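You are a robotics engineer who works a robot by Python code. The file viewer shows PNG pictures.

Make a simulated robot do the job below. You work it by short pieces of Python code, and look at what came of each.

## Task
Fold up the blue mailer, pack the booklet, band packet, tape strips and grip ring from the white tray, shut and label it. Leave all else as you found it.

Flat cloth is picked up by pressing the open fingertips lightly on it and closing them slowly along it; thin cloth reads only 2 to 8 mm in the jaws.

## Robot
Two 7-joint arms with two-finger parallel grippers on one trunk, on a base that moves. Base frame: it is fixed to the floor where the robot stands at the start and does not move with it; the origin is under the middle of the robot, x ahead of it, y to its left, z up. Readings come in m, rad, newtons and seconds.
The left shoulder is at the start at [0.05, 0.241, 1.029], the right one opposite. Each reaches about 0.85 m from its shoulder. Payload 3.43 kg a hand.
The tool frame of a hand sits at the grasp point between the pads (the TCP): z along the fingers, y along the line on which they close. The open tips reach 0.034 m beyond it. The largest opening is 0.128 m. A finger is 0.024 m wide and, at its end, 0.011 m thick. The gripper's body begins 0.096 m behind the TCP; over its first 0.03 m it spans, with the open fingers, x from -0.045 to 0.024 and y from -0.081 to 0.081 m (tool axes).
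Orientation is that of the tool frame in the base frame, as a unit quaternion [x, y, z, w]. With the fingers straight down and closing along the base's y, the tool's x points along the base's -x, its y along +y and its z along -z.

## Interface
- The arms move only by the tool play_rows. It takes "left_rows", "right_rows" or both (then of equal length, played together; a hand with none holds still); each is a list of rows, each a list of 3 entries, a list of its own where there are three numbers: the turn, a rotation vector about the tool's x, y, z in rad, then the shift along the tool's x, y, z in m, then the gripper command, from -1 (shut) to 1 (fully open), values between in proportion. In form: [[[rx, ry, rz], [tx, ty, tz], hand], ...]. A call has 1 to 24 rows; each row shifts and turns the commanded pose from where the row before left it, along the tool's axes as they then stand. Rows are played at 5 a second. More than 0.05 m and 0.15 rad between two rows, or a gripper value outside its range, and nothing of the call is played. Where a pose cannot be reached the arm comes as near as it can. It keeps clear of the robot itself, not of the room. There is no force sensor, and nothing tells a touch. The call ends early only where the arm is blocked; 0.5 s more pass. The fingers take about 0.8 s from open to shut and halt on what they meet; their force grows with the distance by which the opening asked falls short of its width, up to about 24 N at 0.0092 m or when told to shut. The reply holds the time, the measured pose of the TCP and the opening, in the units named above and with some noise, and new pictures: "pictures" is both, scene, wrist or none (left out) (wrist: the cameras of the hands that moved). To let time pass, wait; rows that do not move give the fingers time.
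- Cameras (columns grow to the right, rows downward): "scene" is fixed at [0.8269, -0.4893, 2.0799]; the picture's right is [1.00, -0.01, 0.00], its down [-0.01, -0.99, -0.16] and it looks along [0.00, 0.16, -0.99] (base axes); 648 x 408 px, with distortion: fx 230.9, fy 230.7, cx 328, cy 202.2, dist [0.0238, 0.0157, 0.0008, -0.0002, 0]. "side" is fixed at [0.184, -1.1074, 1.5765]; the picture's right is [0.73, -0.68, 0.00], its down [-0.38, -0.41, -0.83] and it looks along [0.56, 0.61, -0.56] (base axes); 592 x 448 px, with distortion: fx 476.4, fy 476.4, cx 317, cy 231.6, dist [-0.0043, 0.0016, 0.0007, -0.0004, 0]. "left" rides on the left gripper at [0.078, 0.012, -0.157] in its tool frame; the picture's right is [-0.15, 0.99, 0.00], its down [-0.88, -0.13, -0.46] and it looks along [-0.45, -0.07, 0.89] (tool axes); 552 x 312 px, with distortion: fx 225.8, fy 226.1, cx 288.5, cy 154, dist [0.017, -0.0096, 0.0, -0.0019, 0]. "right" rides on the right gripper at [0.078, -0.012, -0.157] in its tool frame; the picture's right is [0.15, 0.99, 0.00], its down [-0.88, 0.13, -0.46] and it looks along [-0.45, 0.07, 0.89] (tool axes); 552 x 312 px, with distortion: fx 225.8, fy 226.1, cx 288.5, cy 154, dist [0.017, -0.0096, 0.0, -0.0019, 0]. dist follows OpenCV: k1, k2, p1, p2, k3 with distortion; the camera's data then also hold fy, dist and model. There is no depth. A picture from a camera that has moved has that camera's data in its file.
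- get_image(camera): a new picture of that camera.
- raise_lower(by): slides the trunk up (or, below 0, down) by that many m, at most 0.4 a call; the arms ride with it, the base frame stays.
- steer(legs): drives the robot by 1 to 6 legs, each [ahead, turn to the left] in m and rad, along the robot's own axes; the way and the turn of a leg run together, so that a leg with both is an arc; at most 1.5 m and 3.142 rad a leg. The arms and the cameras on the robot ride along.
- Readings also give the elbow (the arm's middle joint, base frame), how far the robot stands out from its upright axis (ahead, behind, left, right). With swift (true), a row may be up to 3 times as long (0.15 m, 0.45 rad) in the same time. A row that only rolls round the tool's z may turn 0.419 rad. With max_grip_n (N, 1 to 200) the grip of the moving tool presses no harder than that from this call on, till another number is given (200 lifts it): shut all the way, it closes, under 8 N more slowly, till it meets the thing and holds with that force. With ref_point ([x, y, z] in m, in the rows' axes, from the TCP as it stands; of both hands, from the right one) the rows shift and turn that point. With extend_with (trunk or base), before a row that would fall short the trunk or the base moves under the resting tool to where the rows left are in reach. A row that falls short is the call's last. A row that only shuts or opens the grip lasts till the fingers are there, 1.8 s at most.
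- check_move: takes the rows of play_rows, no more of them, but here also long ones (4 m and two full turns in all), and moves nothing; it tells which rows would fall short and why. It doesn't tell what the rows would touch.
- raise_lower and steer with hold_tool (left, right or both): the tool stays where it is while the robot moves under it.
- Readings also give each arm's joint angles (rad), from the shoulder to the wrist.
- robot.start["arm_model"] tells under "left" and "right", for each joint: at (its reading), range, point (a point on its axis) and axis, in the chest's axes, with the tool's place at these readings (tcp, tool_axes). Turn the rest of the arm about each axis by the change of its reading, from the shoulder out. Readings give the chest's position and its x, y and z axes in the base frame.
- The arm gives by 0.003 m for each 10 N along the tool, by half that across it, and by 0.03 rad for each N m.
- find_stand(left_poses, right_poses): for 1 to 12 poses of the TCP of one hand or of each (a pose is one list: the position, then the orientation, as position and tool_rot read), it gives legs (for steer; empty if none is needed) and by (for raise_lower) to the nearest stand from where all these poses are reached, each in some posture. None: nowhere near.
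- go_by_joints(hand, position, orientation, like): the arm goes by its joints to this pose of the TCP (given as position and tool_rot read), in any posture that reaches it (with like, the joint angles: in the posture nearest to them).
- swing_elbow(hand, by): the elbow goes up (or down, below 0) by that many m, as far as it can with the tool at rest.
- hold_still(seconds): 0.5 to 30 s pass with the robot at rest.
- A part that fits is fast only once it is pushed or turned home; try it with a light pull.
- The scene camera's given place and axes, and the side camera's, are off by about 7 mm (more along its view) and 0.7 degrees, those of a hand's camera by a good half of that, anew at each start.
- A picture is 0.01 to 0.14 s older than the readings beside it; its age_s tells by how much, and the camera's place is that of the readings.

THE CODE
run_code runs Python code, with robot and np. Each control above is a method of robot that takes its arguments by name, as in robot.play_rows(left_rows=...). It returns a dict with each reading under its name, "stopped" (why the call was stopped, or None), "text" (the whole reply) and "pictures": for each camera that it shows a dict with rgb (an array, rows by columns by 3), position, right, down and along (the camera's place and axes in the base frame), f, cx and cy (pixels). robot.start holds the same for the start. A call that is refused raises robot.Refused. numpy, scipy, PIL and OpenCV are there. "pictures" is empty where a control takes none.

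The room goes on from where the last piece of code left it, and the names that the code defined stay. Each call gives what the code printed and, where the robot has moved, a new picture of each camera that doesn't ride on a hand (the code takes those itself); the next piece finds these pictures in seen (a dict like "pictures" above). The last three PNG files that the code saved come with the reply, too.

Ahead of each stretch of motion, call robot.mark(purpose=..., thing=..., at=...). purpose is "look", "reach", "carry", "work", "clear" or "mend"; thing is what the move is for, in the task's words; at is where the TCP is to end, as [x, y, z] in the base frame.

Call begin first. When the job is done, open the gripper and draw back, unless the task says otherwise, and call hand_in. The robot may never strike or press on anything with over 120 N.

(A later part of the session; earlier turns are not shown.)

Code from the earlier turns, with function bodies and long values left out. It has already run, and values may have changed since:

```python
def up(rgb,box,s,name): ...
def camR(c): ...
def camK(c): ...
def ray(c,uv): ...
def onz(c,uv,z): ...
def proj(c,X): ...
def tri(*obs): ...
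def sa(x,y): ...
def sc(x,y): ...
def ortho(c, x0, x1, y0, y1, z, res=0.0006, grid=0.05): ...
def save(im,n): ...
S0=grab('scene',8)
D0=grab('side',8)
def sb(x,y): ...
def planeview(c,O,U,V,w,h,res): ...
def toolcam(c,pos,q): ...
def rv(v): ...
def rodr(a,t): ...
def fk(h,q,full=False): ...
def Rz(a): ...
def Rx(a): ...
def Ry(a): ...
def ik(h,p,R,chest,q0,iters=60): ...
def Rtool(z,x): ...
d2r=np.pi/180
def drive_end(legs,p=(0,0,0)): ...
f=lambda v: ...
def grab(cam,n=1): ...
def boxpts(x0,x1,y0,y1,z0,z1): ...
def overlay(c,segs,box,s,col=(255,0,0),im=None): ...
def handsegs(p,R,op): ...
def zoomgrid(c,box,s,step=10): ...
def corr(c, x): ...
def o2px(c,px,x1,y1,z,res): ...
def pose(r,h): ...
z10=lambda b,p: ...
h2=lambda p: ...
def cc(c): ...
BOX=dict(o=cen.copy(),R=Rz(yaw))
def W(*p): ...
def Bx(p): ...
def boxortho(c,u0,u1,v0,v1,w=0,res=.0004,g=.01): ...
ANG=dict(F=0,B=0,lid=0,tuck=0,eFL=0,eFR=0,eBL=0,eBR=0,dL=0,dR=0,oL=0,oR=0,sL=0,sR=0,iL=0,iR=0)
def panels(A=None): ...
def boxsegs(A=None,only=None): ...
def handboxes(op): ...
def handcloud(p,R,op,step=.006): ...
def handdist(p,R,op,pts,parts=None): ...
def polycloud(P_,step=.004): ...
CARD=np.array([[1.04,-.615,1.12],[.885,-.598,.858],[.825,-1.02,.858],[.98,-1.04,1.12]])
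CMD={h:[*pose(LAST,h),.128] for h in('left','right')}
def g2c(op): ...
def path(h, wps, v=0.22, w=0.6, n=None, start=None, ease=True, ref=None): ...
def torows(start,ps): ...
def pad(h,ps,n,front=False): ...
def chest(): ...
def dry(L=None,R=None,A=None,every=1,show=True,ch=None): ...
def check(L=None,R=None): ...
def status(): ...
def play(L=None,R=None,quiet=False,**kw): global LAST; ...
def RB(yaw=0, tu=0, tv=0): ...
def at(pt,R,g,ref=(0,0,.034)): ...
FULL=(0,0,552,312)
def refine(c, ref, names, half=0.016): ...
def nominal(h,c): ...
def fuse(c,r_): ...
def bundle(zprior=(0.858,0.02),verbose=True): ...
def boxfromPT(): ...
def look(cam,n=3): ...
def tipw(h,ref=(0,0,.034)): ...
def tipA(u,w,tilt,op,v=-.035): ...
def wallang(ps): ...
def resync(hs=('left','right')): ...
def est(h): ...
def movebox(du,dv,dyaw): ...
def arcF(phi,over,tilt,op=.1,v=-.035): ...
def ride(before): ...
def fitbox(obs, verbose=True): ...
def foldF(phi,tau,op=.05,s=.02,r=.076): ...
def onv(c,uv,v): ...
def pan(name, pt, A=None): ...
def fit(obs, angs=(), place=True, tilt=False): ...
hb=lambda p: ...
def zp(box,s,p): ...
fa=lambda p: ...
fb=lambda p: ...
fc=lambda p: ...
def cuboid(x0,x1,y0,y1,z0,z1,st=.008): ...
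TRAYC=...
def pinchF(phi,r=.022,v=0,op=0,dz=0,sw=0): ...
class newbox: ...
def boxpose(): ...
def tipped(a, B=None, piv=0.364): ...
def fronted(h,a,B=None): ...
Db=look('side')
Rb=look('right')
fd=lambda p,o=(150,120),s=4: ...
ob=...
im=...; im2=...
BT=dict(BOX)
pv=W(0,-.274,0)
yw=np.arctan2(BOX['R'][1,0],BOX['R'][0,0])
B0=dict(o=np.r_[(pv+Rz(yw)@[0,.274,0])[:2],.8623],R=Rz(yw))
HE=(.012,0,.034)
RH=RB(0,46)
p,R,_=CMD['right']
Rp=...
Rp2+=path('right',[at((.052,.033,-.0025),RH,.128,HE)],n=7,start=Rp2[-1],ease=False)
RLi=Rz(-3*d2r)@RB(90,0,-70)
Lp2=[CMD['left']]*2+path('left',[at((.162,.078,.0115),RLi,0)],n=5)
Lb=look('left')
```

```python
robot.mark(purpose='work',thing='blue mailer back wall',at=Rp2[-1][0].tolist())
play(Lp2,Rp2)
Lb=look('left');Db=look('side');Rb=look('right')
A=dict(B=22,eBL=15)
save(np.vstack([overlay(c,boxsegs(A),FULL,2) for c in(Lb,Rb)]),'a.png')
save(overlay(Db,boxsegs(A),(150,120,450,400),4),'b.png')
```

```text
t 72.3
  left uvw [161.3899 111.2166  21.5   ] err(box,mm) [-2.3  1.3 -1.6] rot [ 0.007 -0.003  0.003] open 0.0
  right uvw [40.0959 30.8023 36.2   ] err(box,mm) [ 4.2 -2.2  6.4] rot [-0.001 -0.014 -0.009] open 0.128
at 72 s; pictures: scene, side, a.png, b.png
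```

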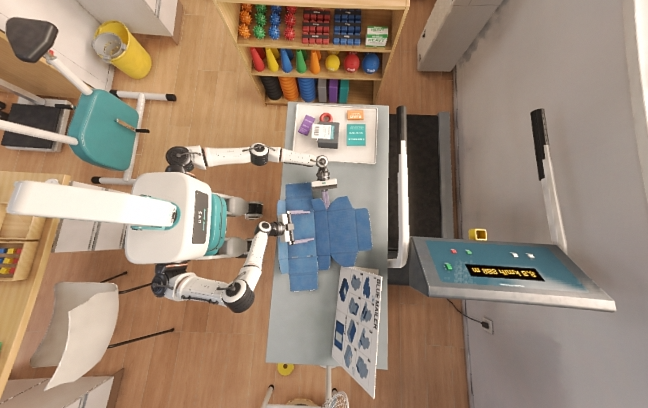

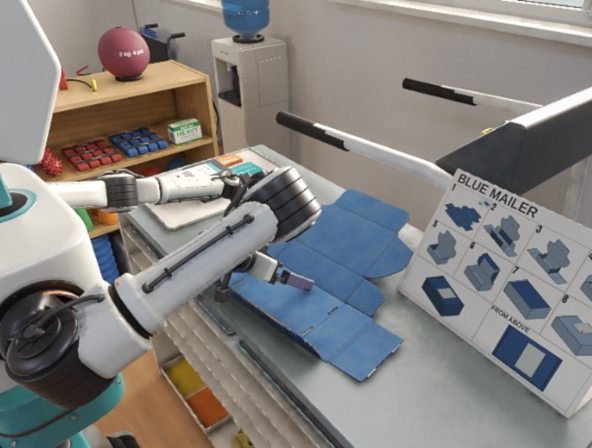

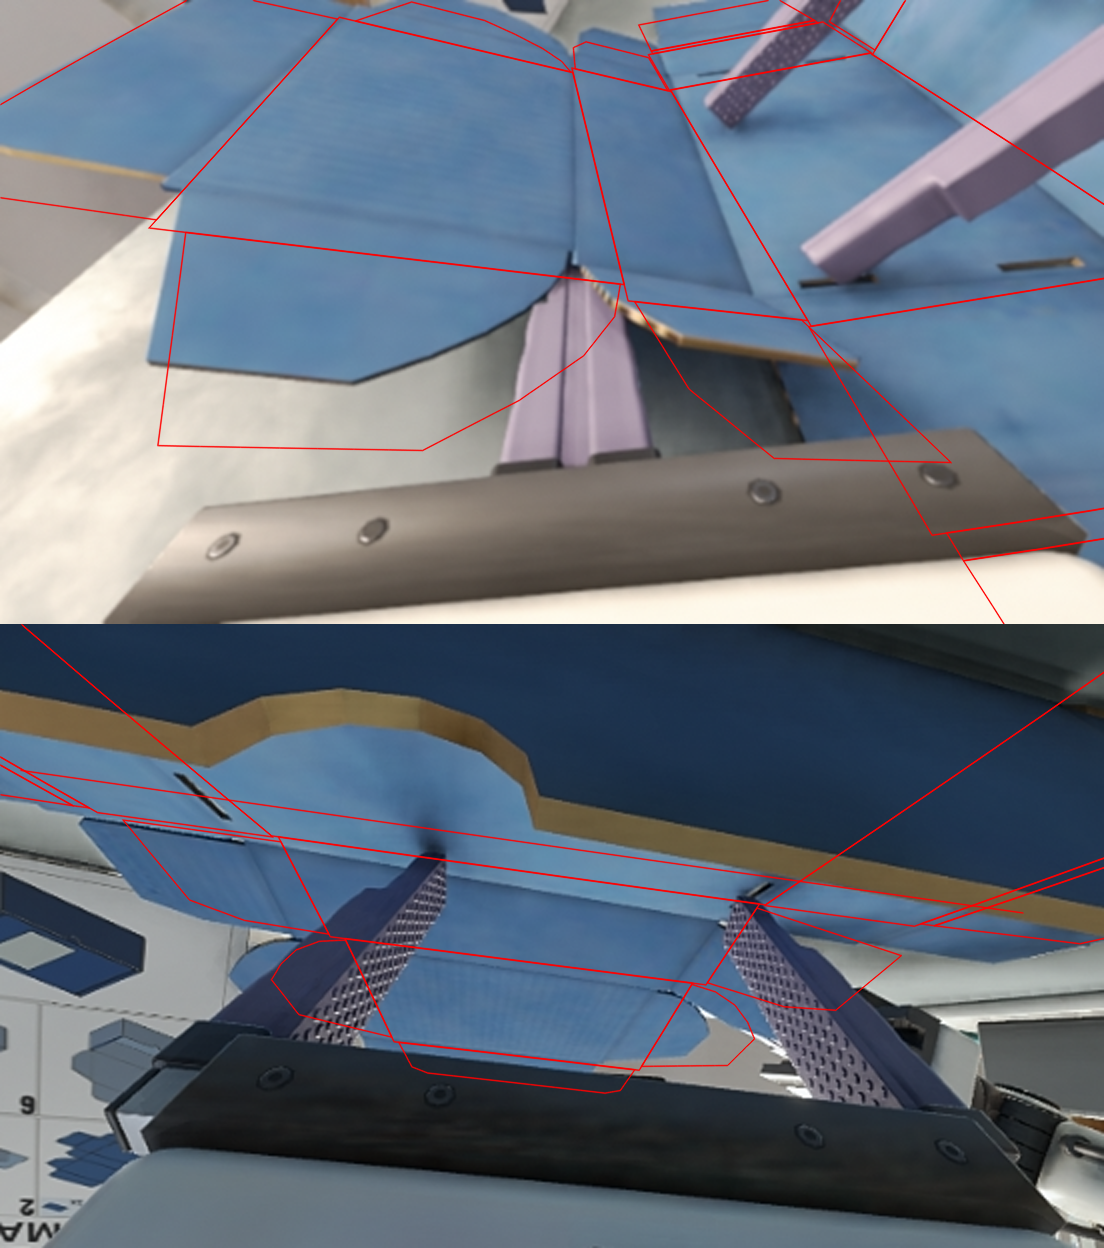

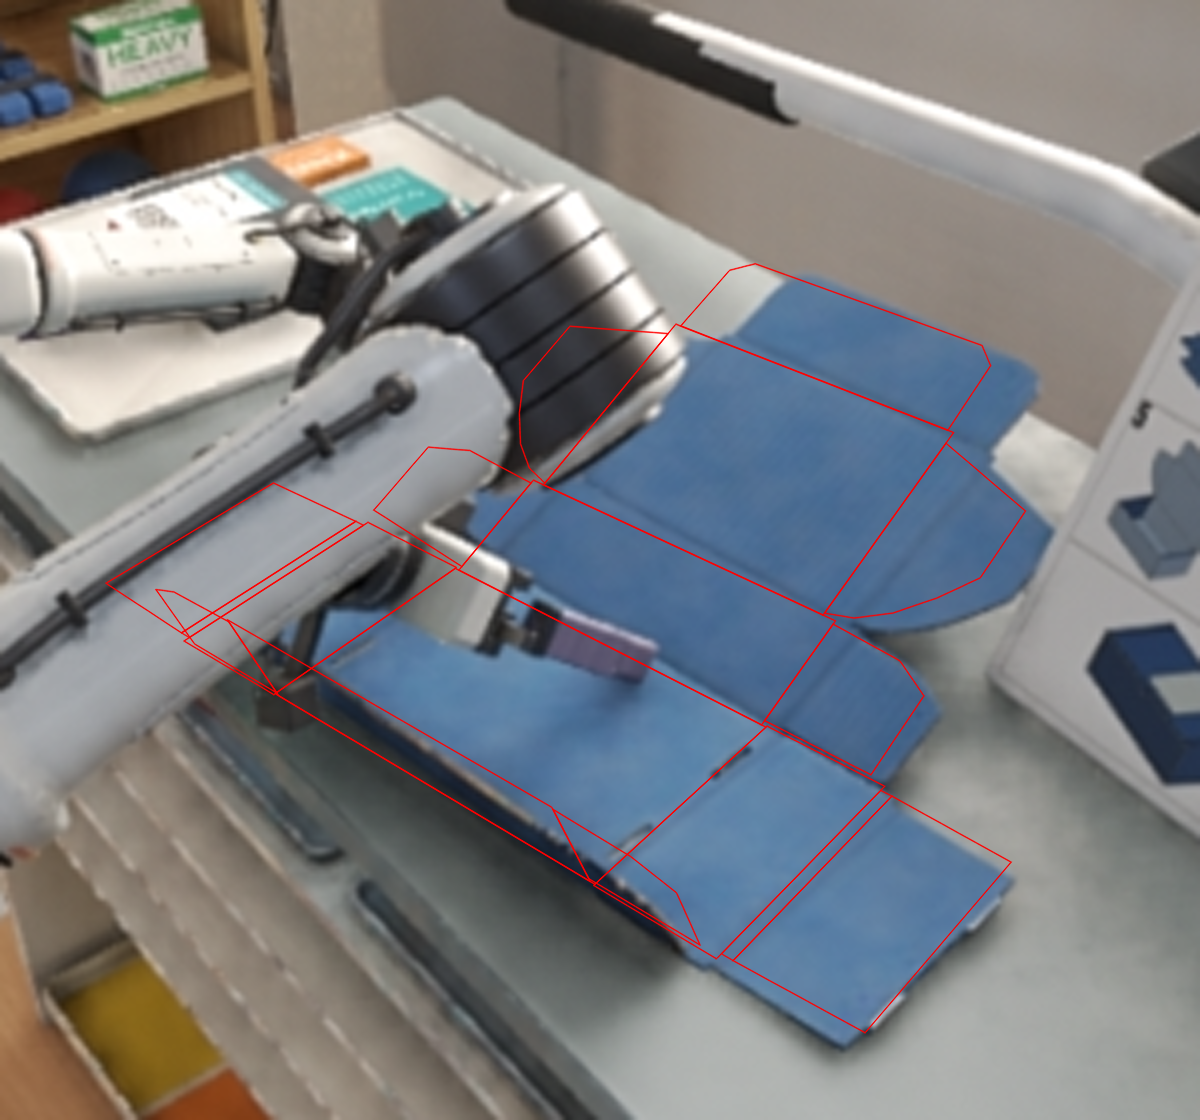

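```python
ANG.update(B=22,eBL=15)
ob=[(Lb,'base',(.0385,.1114),h2((838,281))),(Lb,'base',(-.0395,.1114),h2((1040,264))),(Lb,'base',(.074,.1175),h2((752,294))),(Lb,'B',(.1505,.11),h2((570,258))),(Lb,'lid',(.297,.104),h2((163,186))),(Lb,'dL',(.262,.1725),h2((149,361))),(Lb,'dL',(.213,.173),h2((354,381))),
(Rb,'base',(.0385,-.1114),hb((203,797))),(Rb,'base',(.074,-.1175),hb((243,840))),
(Db,'base',(.0385,-.1114),fd((730,762))),(Db,'base',(-.0395,-.1114),fd((635,838))),(Db,'iR',(-.068,-.274),fd((845,1046))),(Db,'iR',(.067,-.274),fd((1015,880))),(Db,'B',(.1505,-.11),fd((858,630))),(Db,'lid',(.297,-.104),fd((990,453)))]
fit(ob,['B','lid','dL'],tilt=True)
Sb=look('scene',4)
print('tips',tipw('left'),[tipw('right',(.012,s*.069,.034)) for s in(1,-1)])
print(panels()['dR'])
a=overlay(cc(S0),[],(320,220,400,408),5);b=overlay(Sb,boxsegs(),(320,220,400,408),5)
save(np.hstack([a,b]),'a.png')
Dc=look('side',4)
save(np.hstack([overlay(cc(D0),[],(360,150,592,430),3),overlay(Dc,[],(360,150,592,430),3)]),'b.png')
```

```text
box [ 0.6745 -0.4626  0.8654] rotvec deg [ 0.0857 -1.324   4.7658] {'B': np.float64(19.0), 'lid': np.float64(-1.0), 'dL': np.float64(-1.4)} res [-0.1  0.1  0.  -0.3  0.9  2.8  0.5  0.4 -3.3  0.5  0.4 -0.1 -2.1 -0.  -0.3  0.2 -3.6 -0.6  0.6 -0.4 -0.6  0.5  0.5  1.   0.1  0.9 -0.4 -0.7  1.5
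 -0.2]
tips [143.6322  99.1452   3.2019] [array([ 39.6355, 110.6176,  -0.0979]), array([ 49.9532, -26.9959,   0.1392])]
[[ 0.83   -0.556   0.8941]
 [ 0.8361 -0.5725  0.8957]
 [ 0.8498 -0.5895  0.9   ]
 [ 0.87   -0.6048  0.9066]
 [ 0.8929 -0.618   0.9142]
 [ 0.9418 -0.6139  0.9314]
 [ 0.9579 -0.5454  0.9391]]
at 72 s; pictures: a.png, b.png
```

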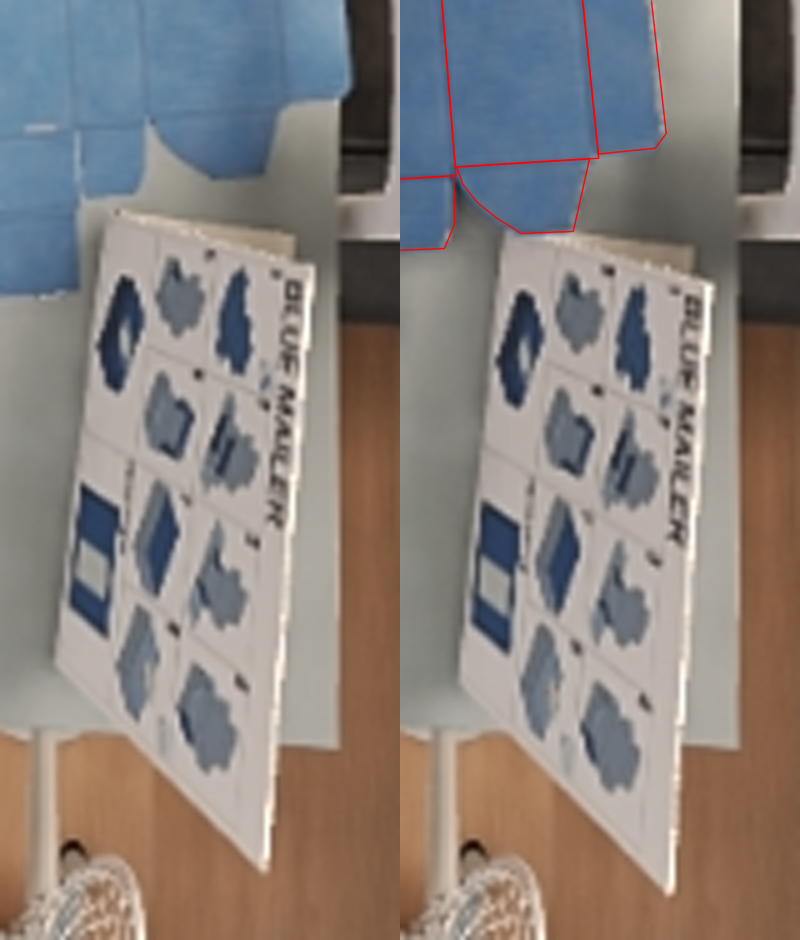

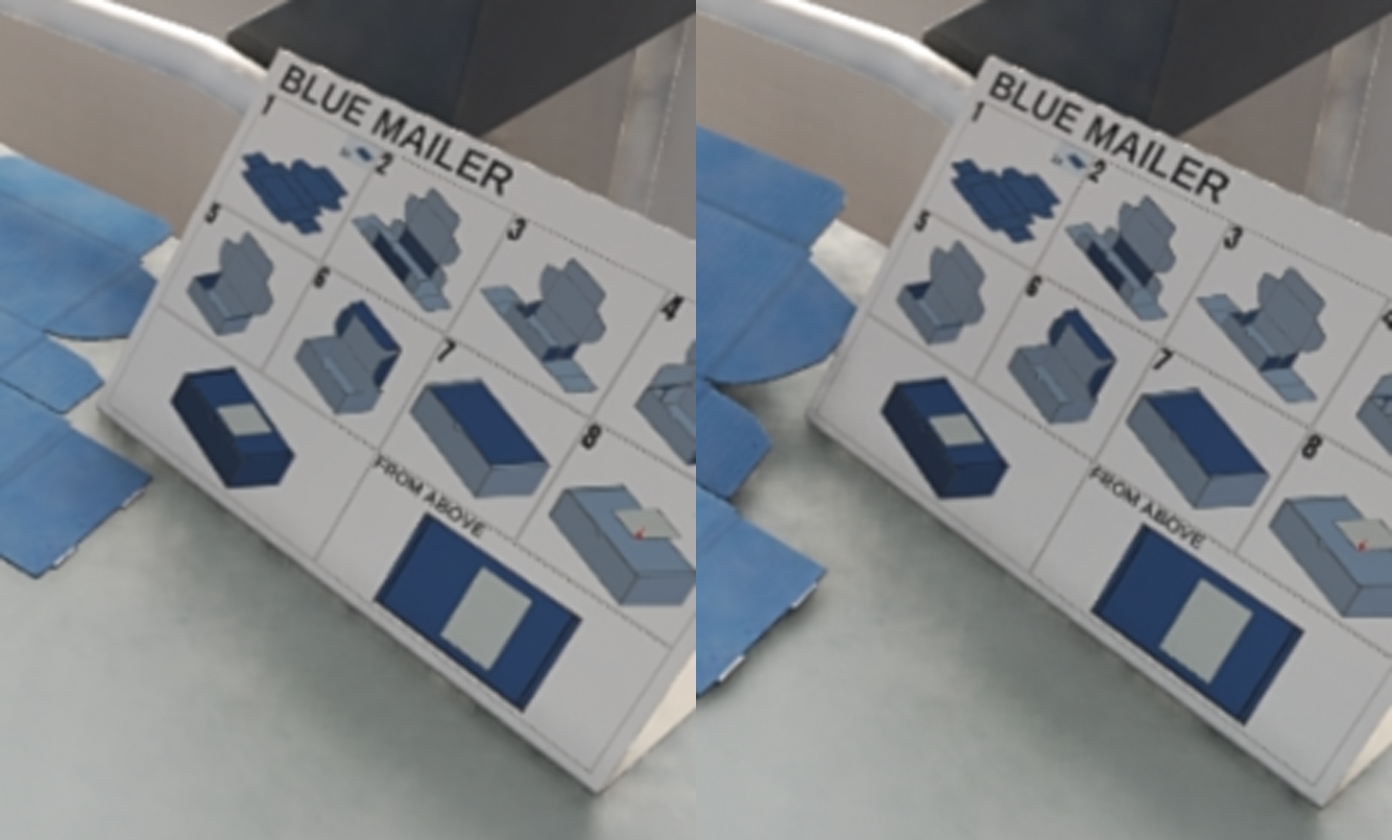

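```python
CARD=CARD+[0,-.02,0];CARD0=polycloud(CARD,.01);CARDC=np.vstack([CARD0,TRAYC])
BT=dict(BOX);BOX.update(B0)
def pushB(b,hu,v,a=.07,slope=20):
    n=.011*np.sin(b*d2r)+.0128*abs(np.cos(b*d2r))+.0027
    u=hu+a*np.cos(b*d2r)+n*np.sin(b*d2r);w=a*np.sin(b*d2r)-n*np.cos(b*d2r)-(.11-v)*np.tan(slope*d2r)*.6
    return at((u,v,w),Rz(-3*d2r)@RB(90,0,-(90-slope)),0)
print(tipw('left'))
wps=[pushB(32,.088,.079),pushB(44,.087,.077),pushB(56,.085,.072)]
print([Bx(w[0]+w[1][:,2]*.034) for w in wps])
Lp=path('left',wps,n=6)
robot.mark(purpose='work',thing='blue mailer back wall',at=Lp[-1][0].tolist())
play(L=Lp)
Lb=look('left');Db=look('side');Rb=look('right')
BOX.update(BT);A=dict(B=56,eBL=5)
save(np.vstack([overlay(c,boxsegs(A),FULL,2) for c in(Lb,Rb)]),'a.png')
save(overlay(Db,boxsegs(A),(150,120,450,400),4),'b.png')
```

```text
[159.87    79.3759   9.6737]
[array([0.1576, 0.079 , 0.0139]), array([0.1509, 0.077 , 0.0274]), array([0.1399, 0.072 , 0.0391])]
t 73.9
  left uvw [142.9127 104.5013  51.6   ] err(box,mm) [1.4 0.6 0.8] rot [0.002 0.001 0.004] open 0.0
  right uvw [38.3377 31.2008 33.6   ] err(box,mm) [ 2.5 -1.8  3.8] rot [ 0.    -0.008 -0.002] open 0.127
at 74 s; pictures: scene, side, a.png, b.png
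```

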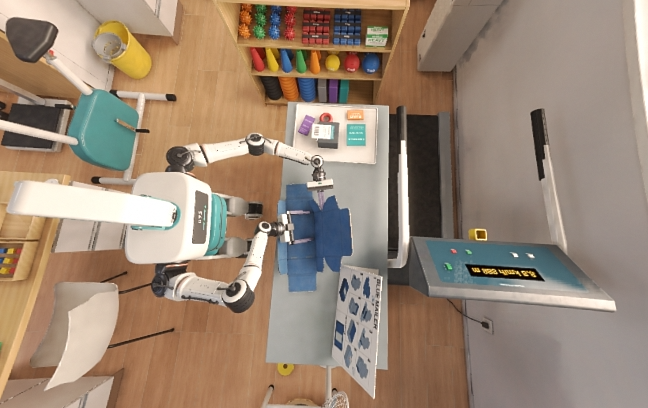

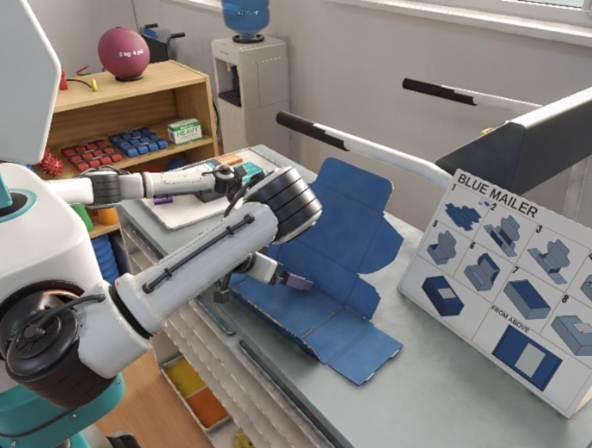

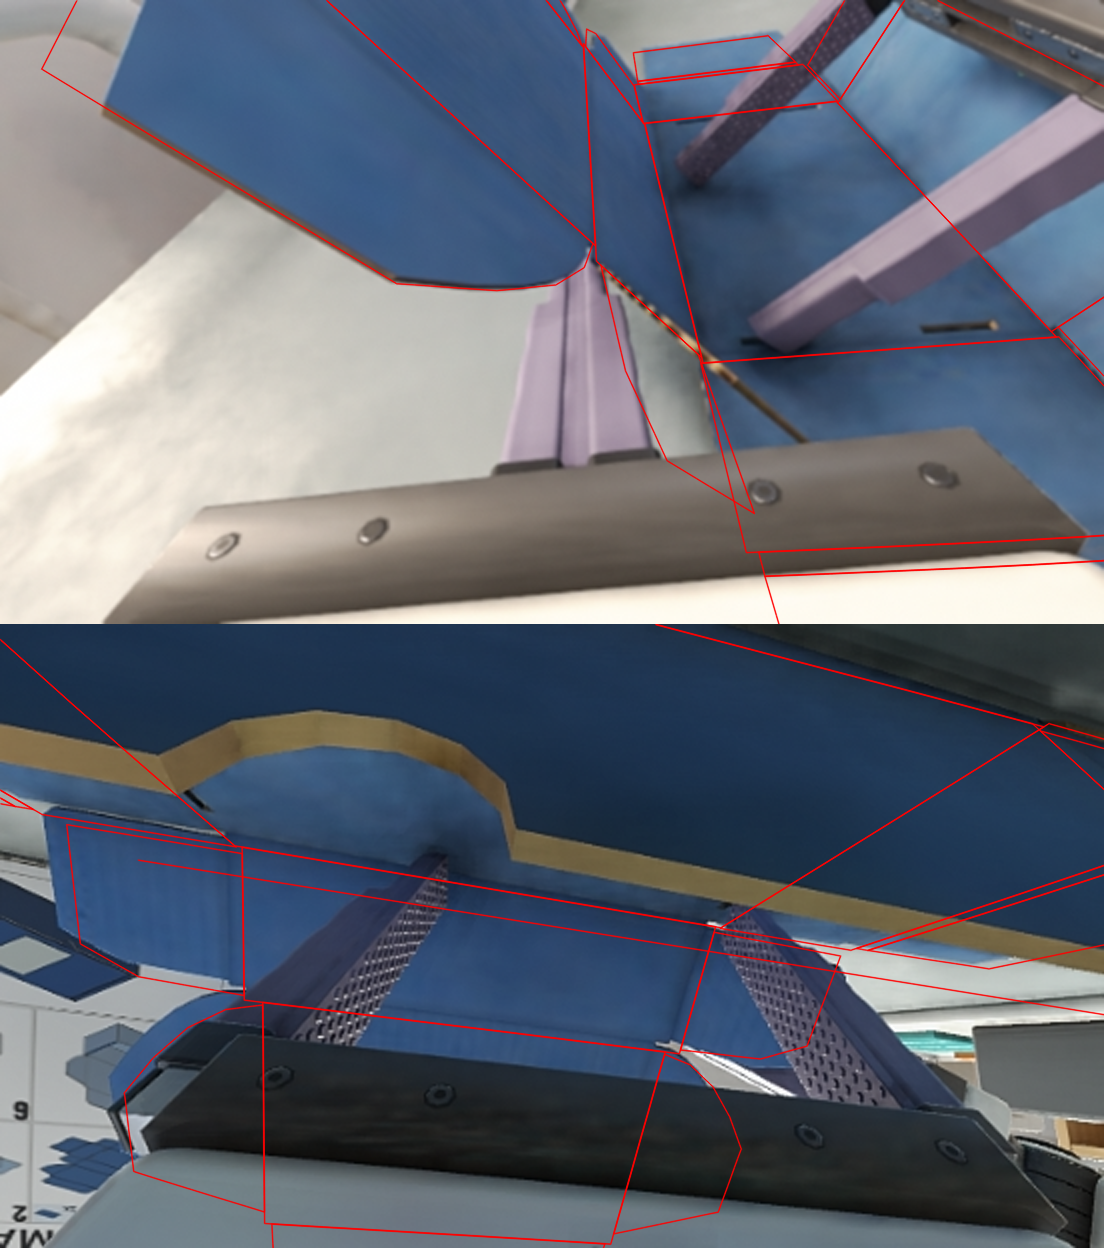

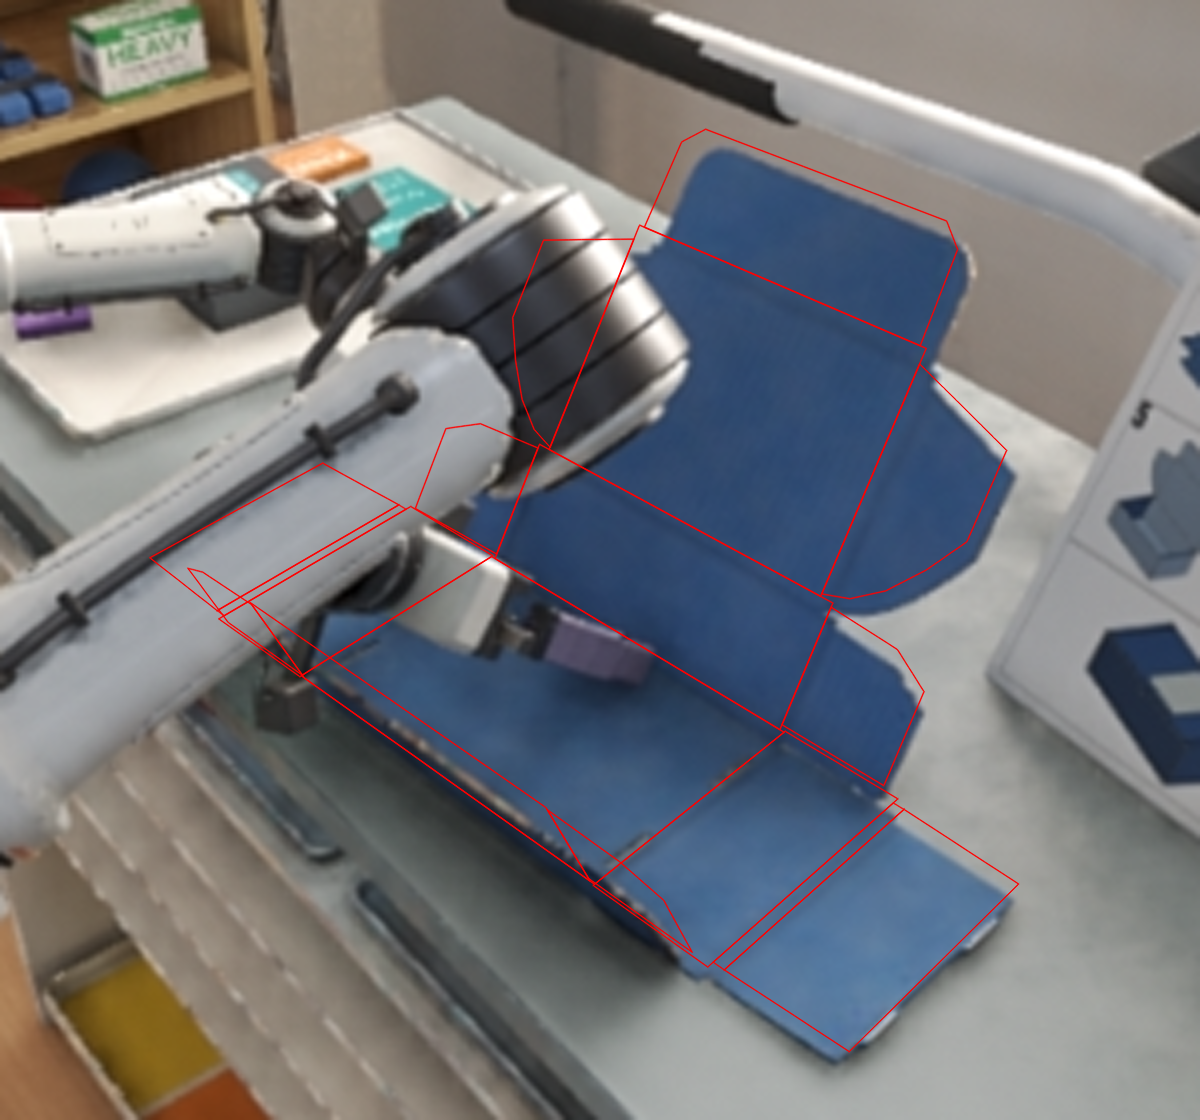

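```python
BOX.update(B0)
wps=[pushB(72,.080,.070),pushB(90,.072,.068)]
wps2=[pushB(106,.076,.068),pushB(122,.082,.068)]
Lp=path('left',wps,n=5,ease=False);Lp2=path('left',wps2,n=5,start=Lp[-1],ease=False)
dry(L=Lp+Lp2,every=3,A=dict(B=0))
robot.mark(purpose='work',thing='blue mailer back wall',at=Lp2[-1][0].tolist())
play(L=Lp)
Lb=look('left');Db=look('side')
A=dict(B=90,eBL=10)
save(overlay(Lb,boxsegs(A),FULL,2),'a.png')
save(overlay(Db,boxsegs(A),(150,120,450,400),4),'b.png')
```

```text
0 | l ik 0/0.00 mg0.87(j4) z37 card76  | hh 58
 3 | l ik 0/0.00 mg0.99(j2) z50 card89  | hh 42
 6 | l ik 0/0.00 mg1.04(j2) z54 card97  | hh 30
 9 | l ik 0/0.00 mg1.08(j2) z51 card102  | hh 18
t 75.2
  left uvw [ 90.3692 103.8469  71.8   ] err(box,mm) [ 3.   3.9 -0.7] rot [ 0.007 -0.007  0.013] open 0.0
  right uvw [35.7574 31.5354 33.6   ] err(box,mm) [-0.1 -1.5  3.8] rot [0.002 0.003 0.007] open 0.1262
at 75 s; pictures: scene, side, a.png, b.png
```

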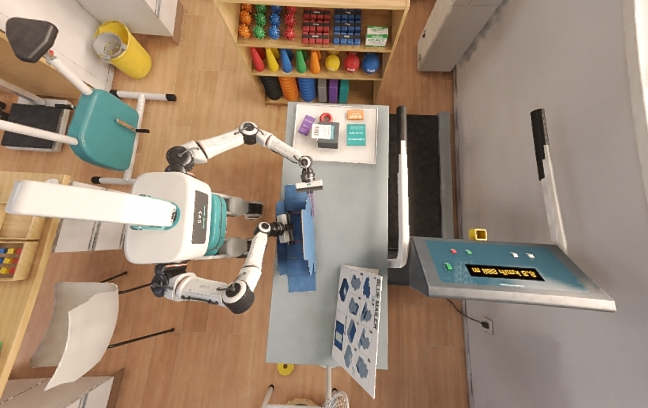

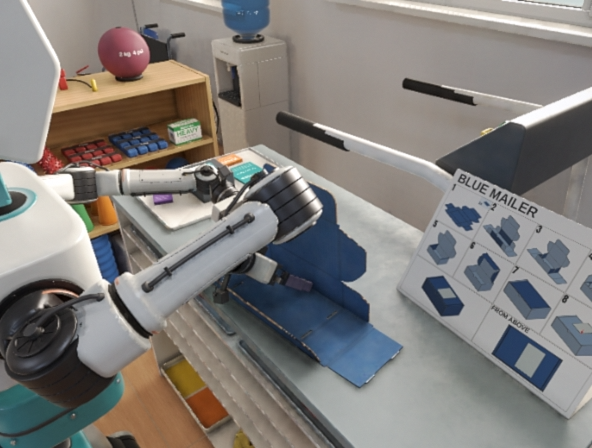

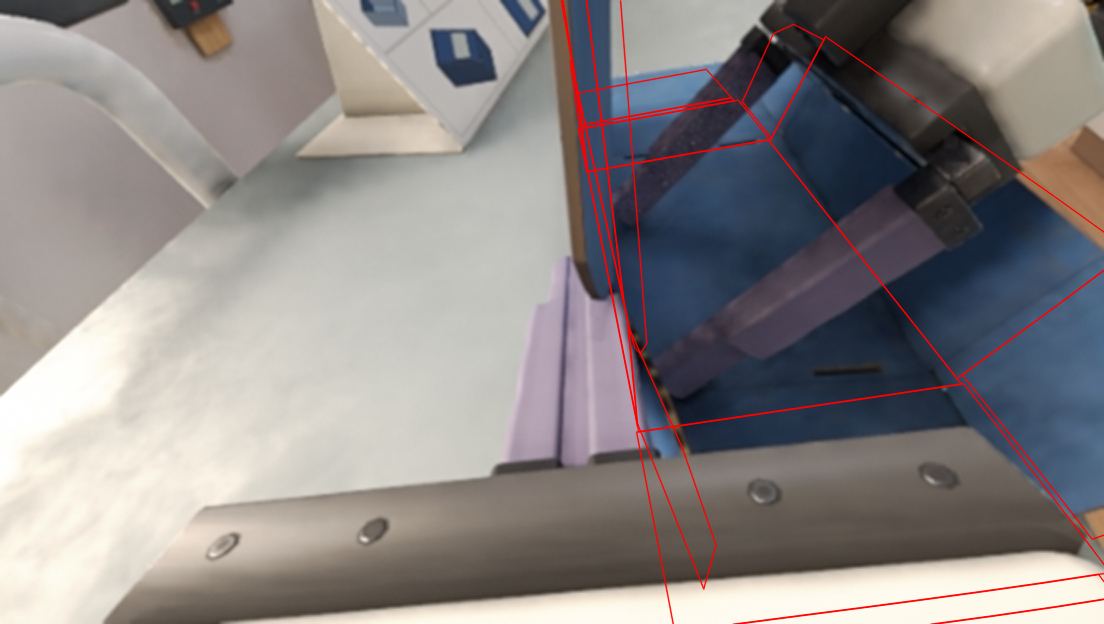

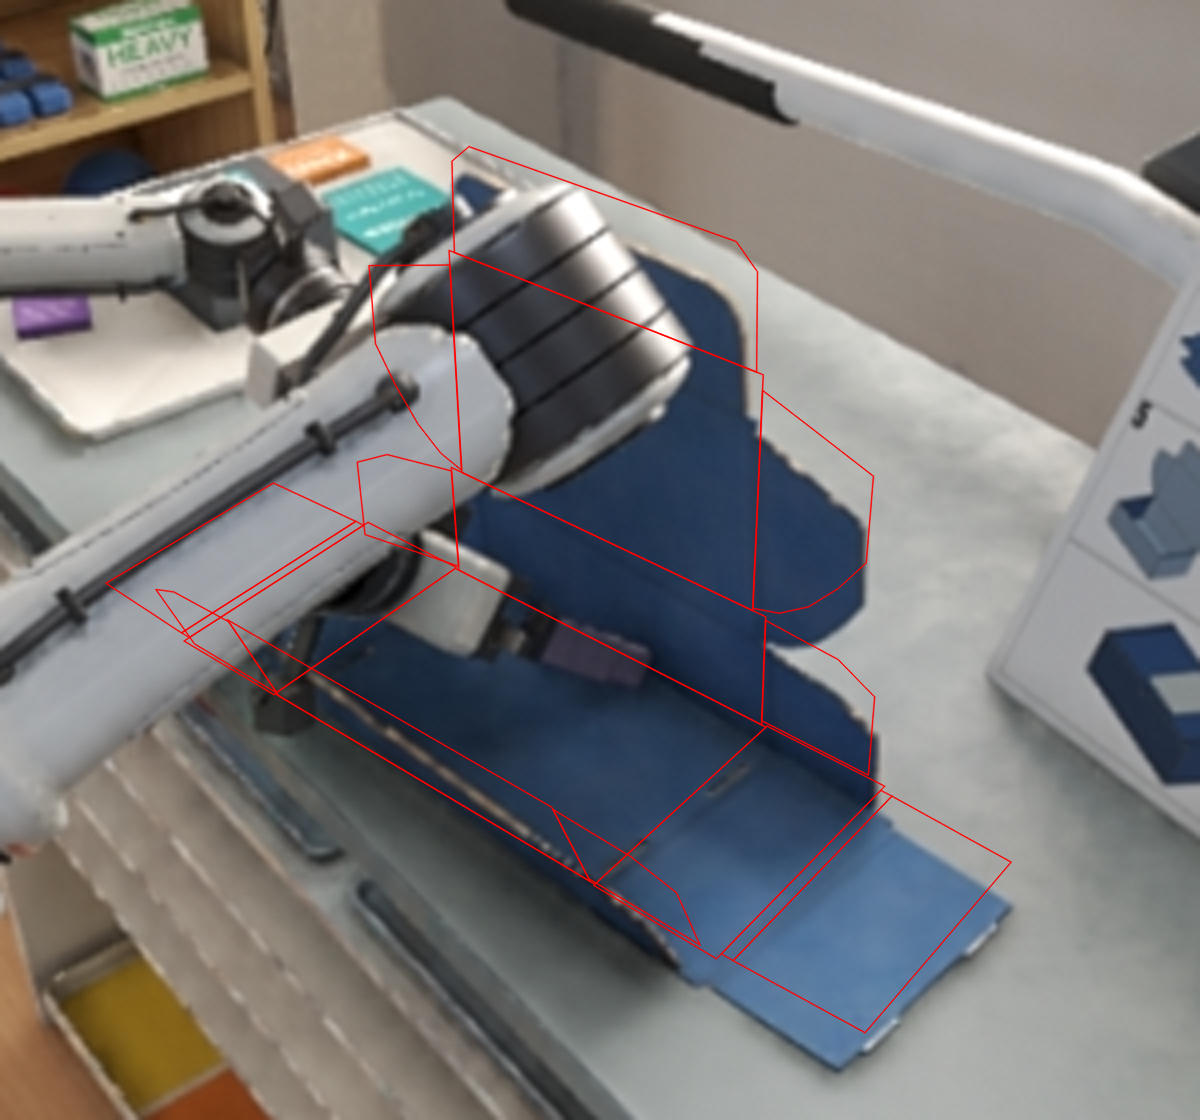

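```python
Rb=look('right');Sb=look('scene',4)
save(overlay(Lb,[],(220,60,420,250),5),'a.png')
save(overlay(Rb,[],FULL,2),'b.png')
save(overlay(Sb,[],(260,170,350,300),8),'c.png')
```

```text
at 75 s; pictures: a.png, b.png, c.png
```

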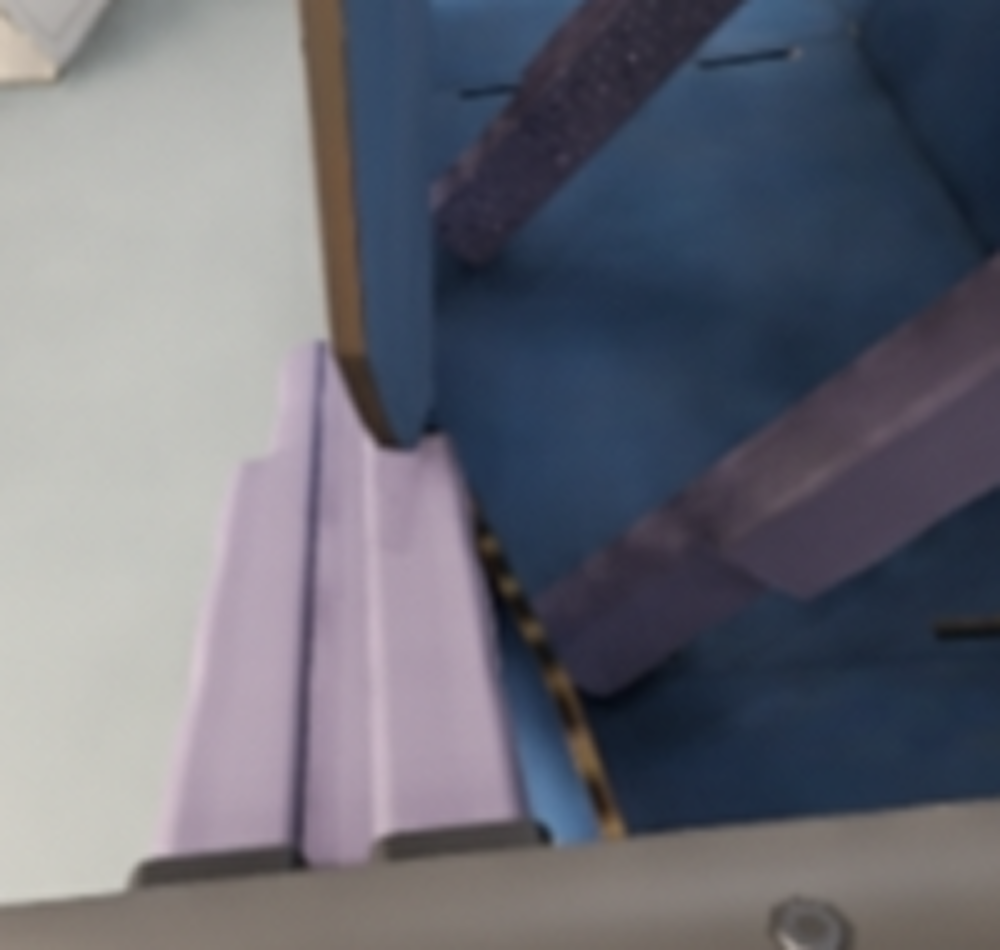

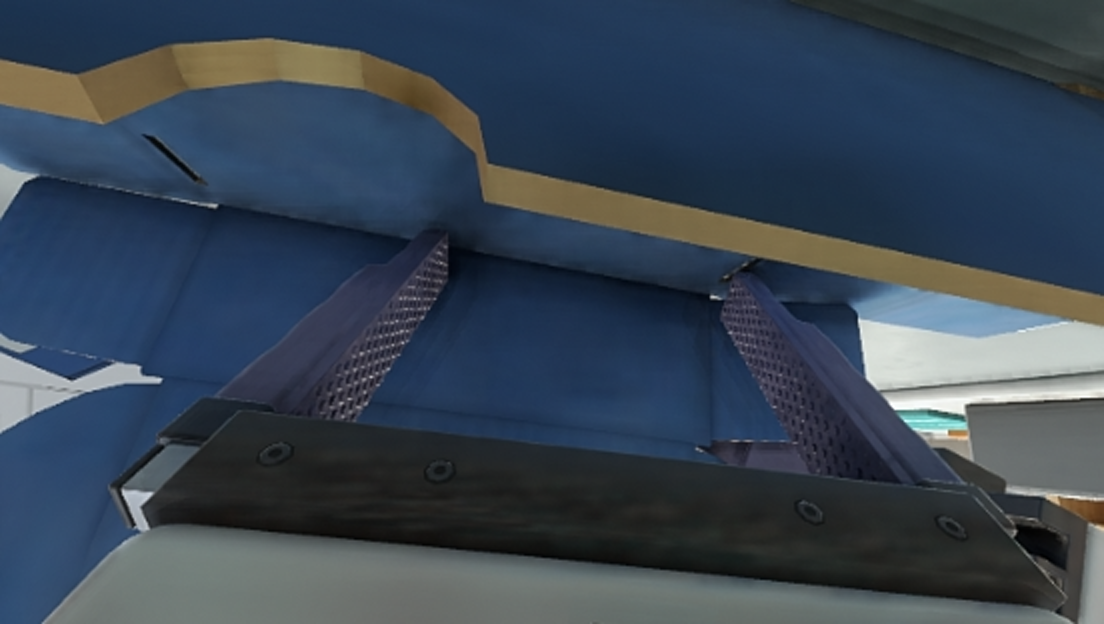

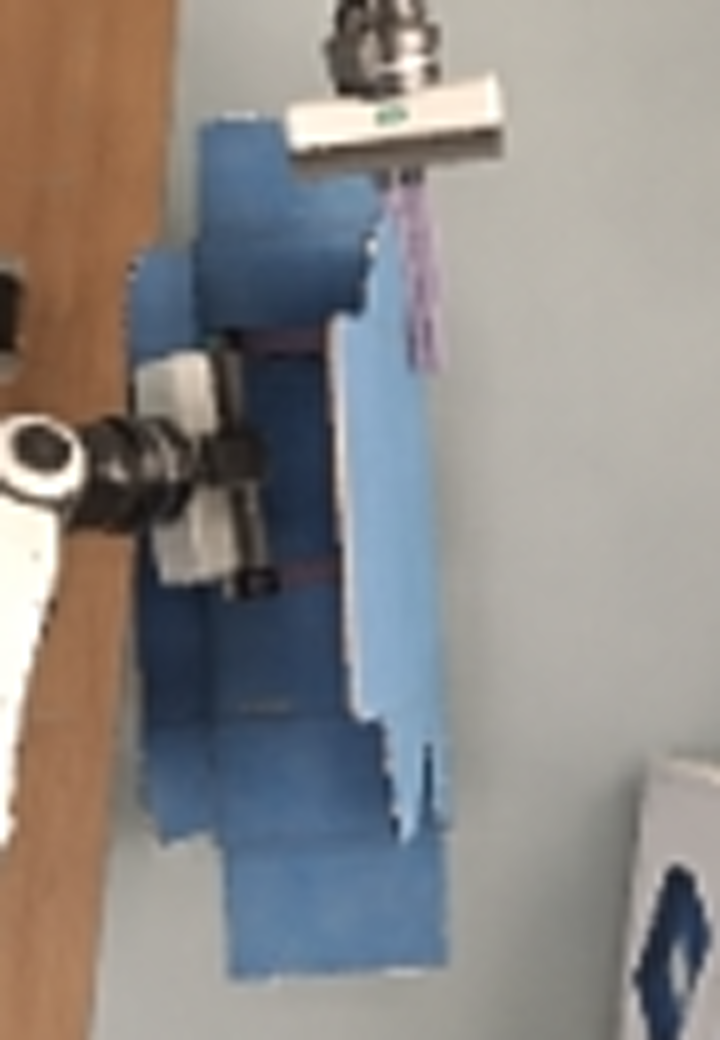

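```python
ANG.update(B=100,eBL=10,lid=0,dL=0)
BOX['o']=np.array([.668,-.475,.8623]);BOX['R']=Rz(4*d2r)
ob=[(Lb,'base',(-.0395,.1114),h2((847,370))),(Lb,'base',(-.0395,-.1114),zp((220,60),5,(750,60))),(Rb,'base',(.0385,-.1114),h2((175,159))),(Rb,'base',(.074,-.1175),h2((218,207))),(Rb,'base',(.074,.1175),h2((712,297))),(Rb,'B',(.1505,-.106),h2((162,381))),(Rb,'B',(.1505,.106),h2((697,449))),
(Db,'iR',(-.068,-.274),fd((838,1070))),(Db,'iR',(.067,-.274),fd((1012,908))),(Db,'base',(.0385,-.1114),fd((728,778)))]
fit(ob,['B'])
print('tips',tipw('left'),[tipw('right',(-.012,s*.069,.034)) for s in(1,-1)])
```

```text
box [ 0.6665 -0.4683  0.8623] rotvec deg [0.     0.     4.3705] {'B': np.float64(97.1)} res [-0.4  1.1 -1.2  0.   0.6 -0.2 -2.4 -2.   0.9 -3.1  0.5 -1.9 -0.2 -4.4  0.6  0.3 -0.1 -0.3  0.1  0.3]
tips [81.5909 91.4119 59.9821] [array([ 57.8592, 118.1827,  18.6693]), array([ 71.4294, -19.1481,  18.3687])]
at 75 s; pictures: none, as the robot has not moved
```

```python
BT=dict(BOX);BOX.update(B0)
Lp=path('left',[pushB(98,.074,.076,a=.066),pushB(112,.078,.077,a=.065),pushB(127,.084,.077,a=.065)],n=7)
dry(L=Lp,every=3,A=dict(B=0))
play(L=Lp)
BOX.update(BT)
Lb=look('left');Db=look('side');Rb=look('right')
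A=dict(B=125,eBL=5)
save(np.vstack([overlay(c,boxsegs(A),FULL,2) for c in(Lb,Rb)]),'a.png')
save(overlay(Db,boxsegs(A),(150,120,450,400),4),'b.png')
```

```text
0 | l ik 0/0.00 mg1.04(j2) z52 card90  | hh 33
 3 | l ik 0/0.00 mg1.07(j6) z51 card90  | hh 23
 6 | l ik 0/0.00 mg1.10(j6) z47 card94  | hh 13
t 77.1
  left uvw [ 68.7808 109.9289  71.7   ] err(box,mm) [6.9 1.  3.8] rot [ 0.004 -0.018  0.029] open 0.0
  right uvw [30.7995 34.6044 35.8   ] err(box,mm) [-5.1  1.6  6. ] rot [0.01  0.008 0.003] open 0.128
at 77 s; pictures: scene, side, a.png, b.png
```

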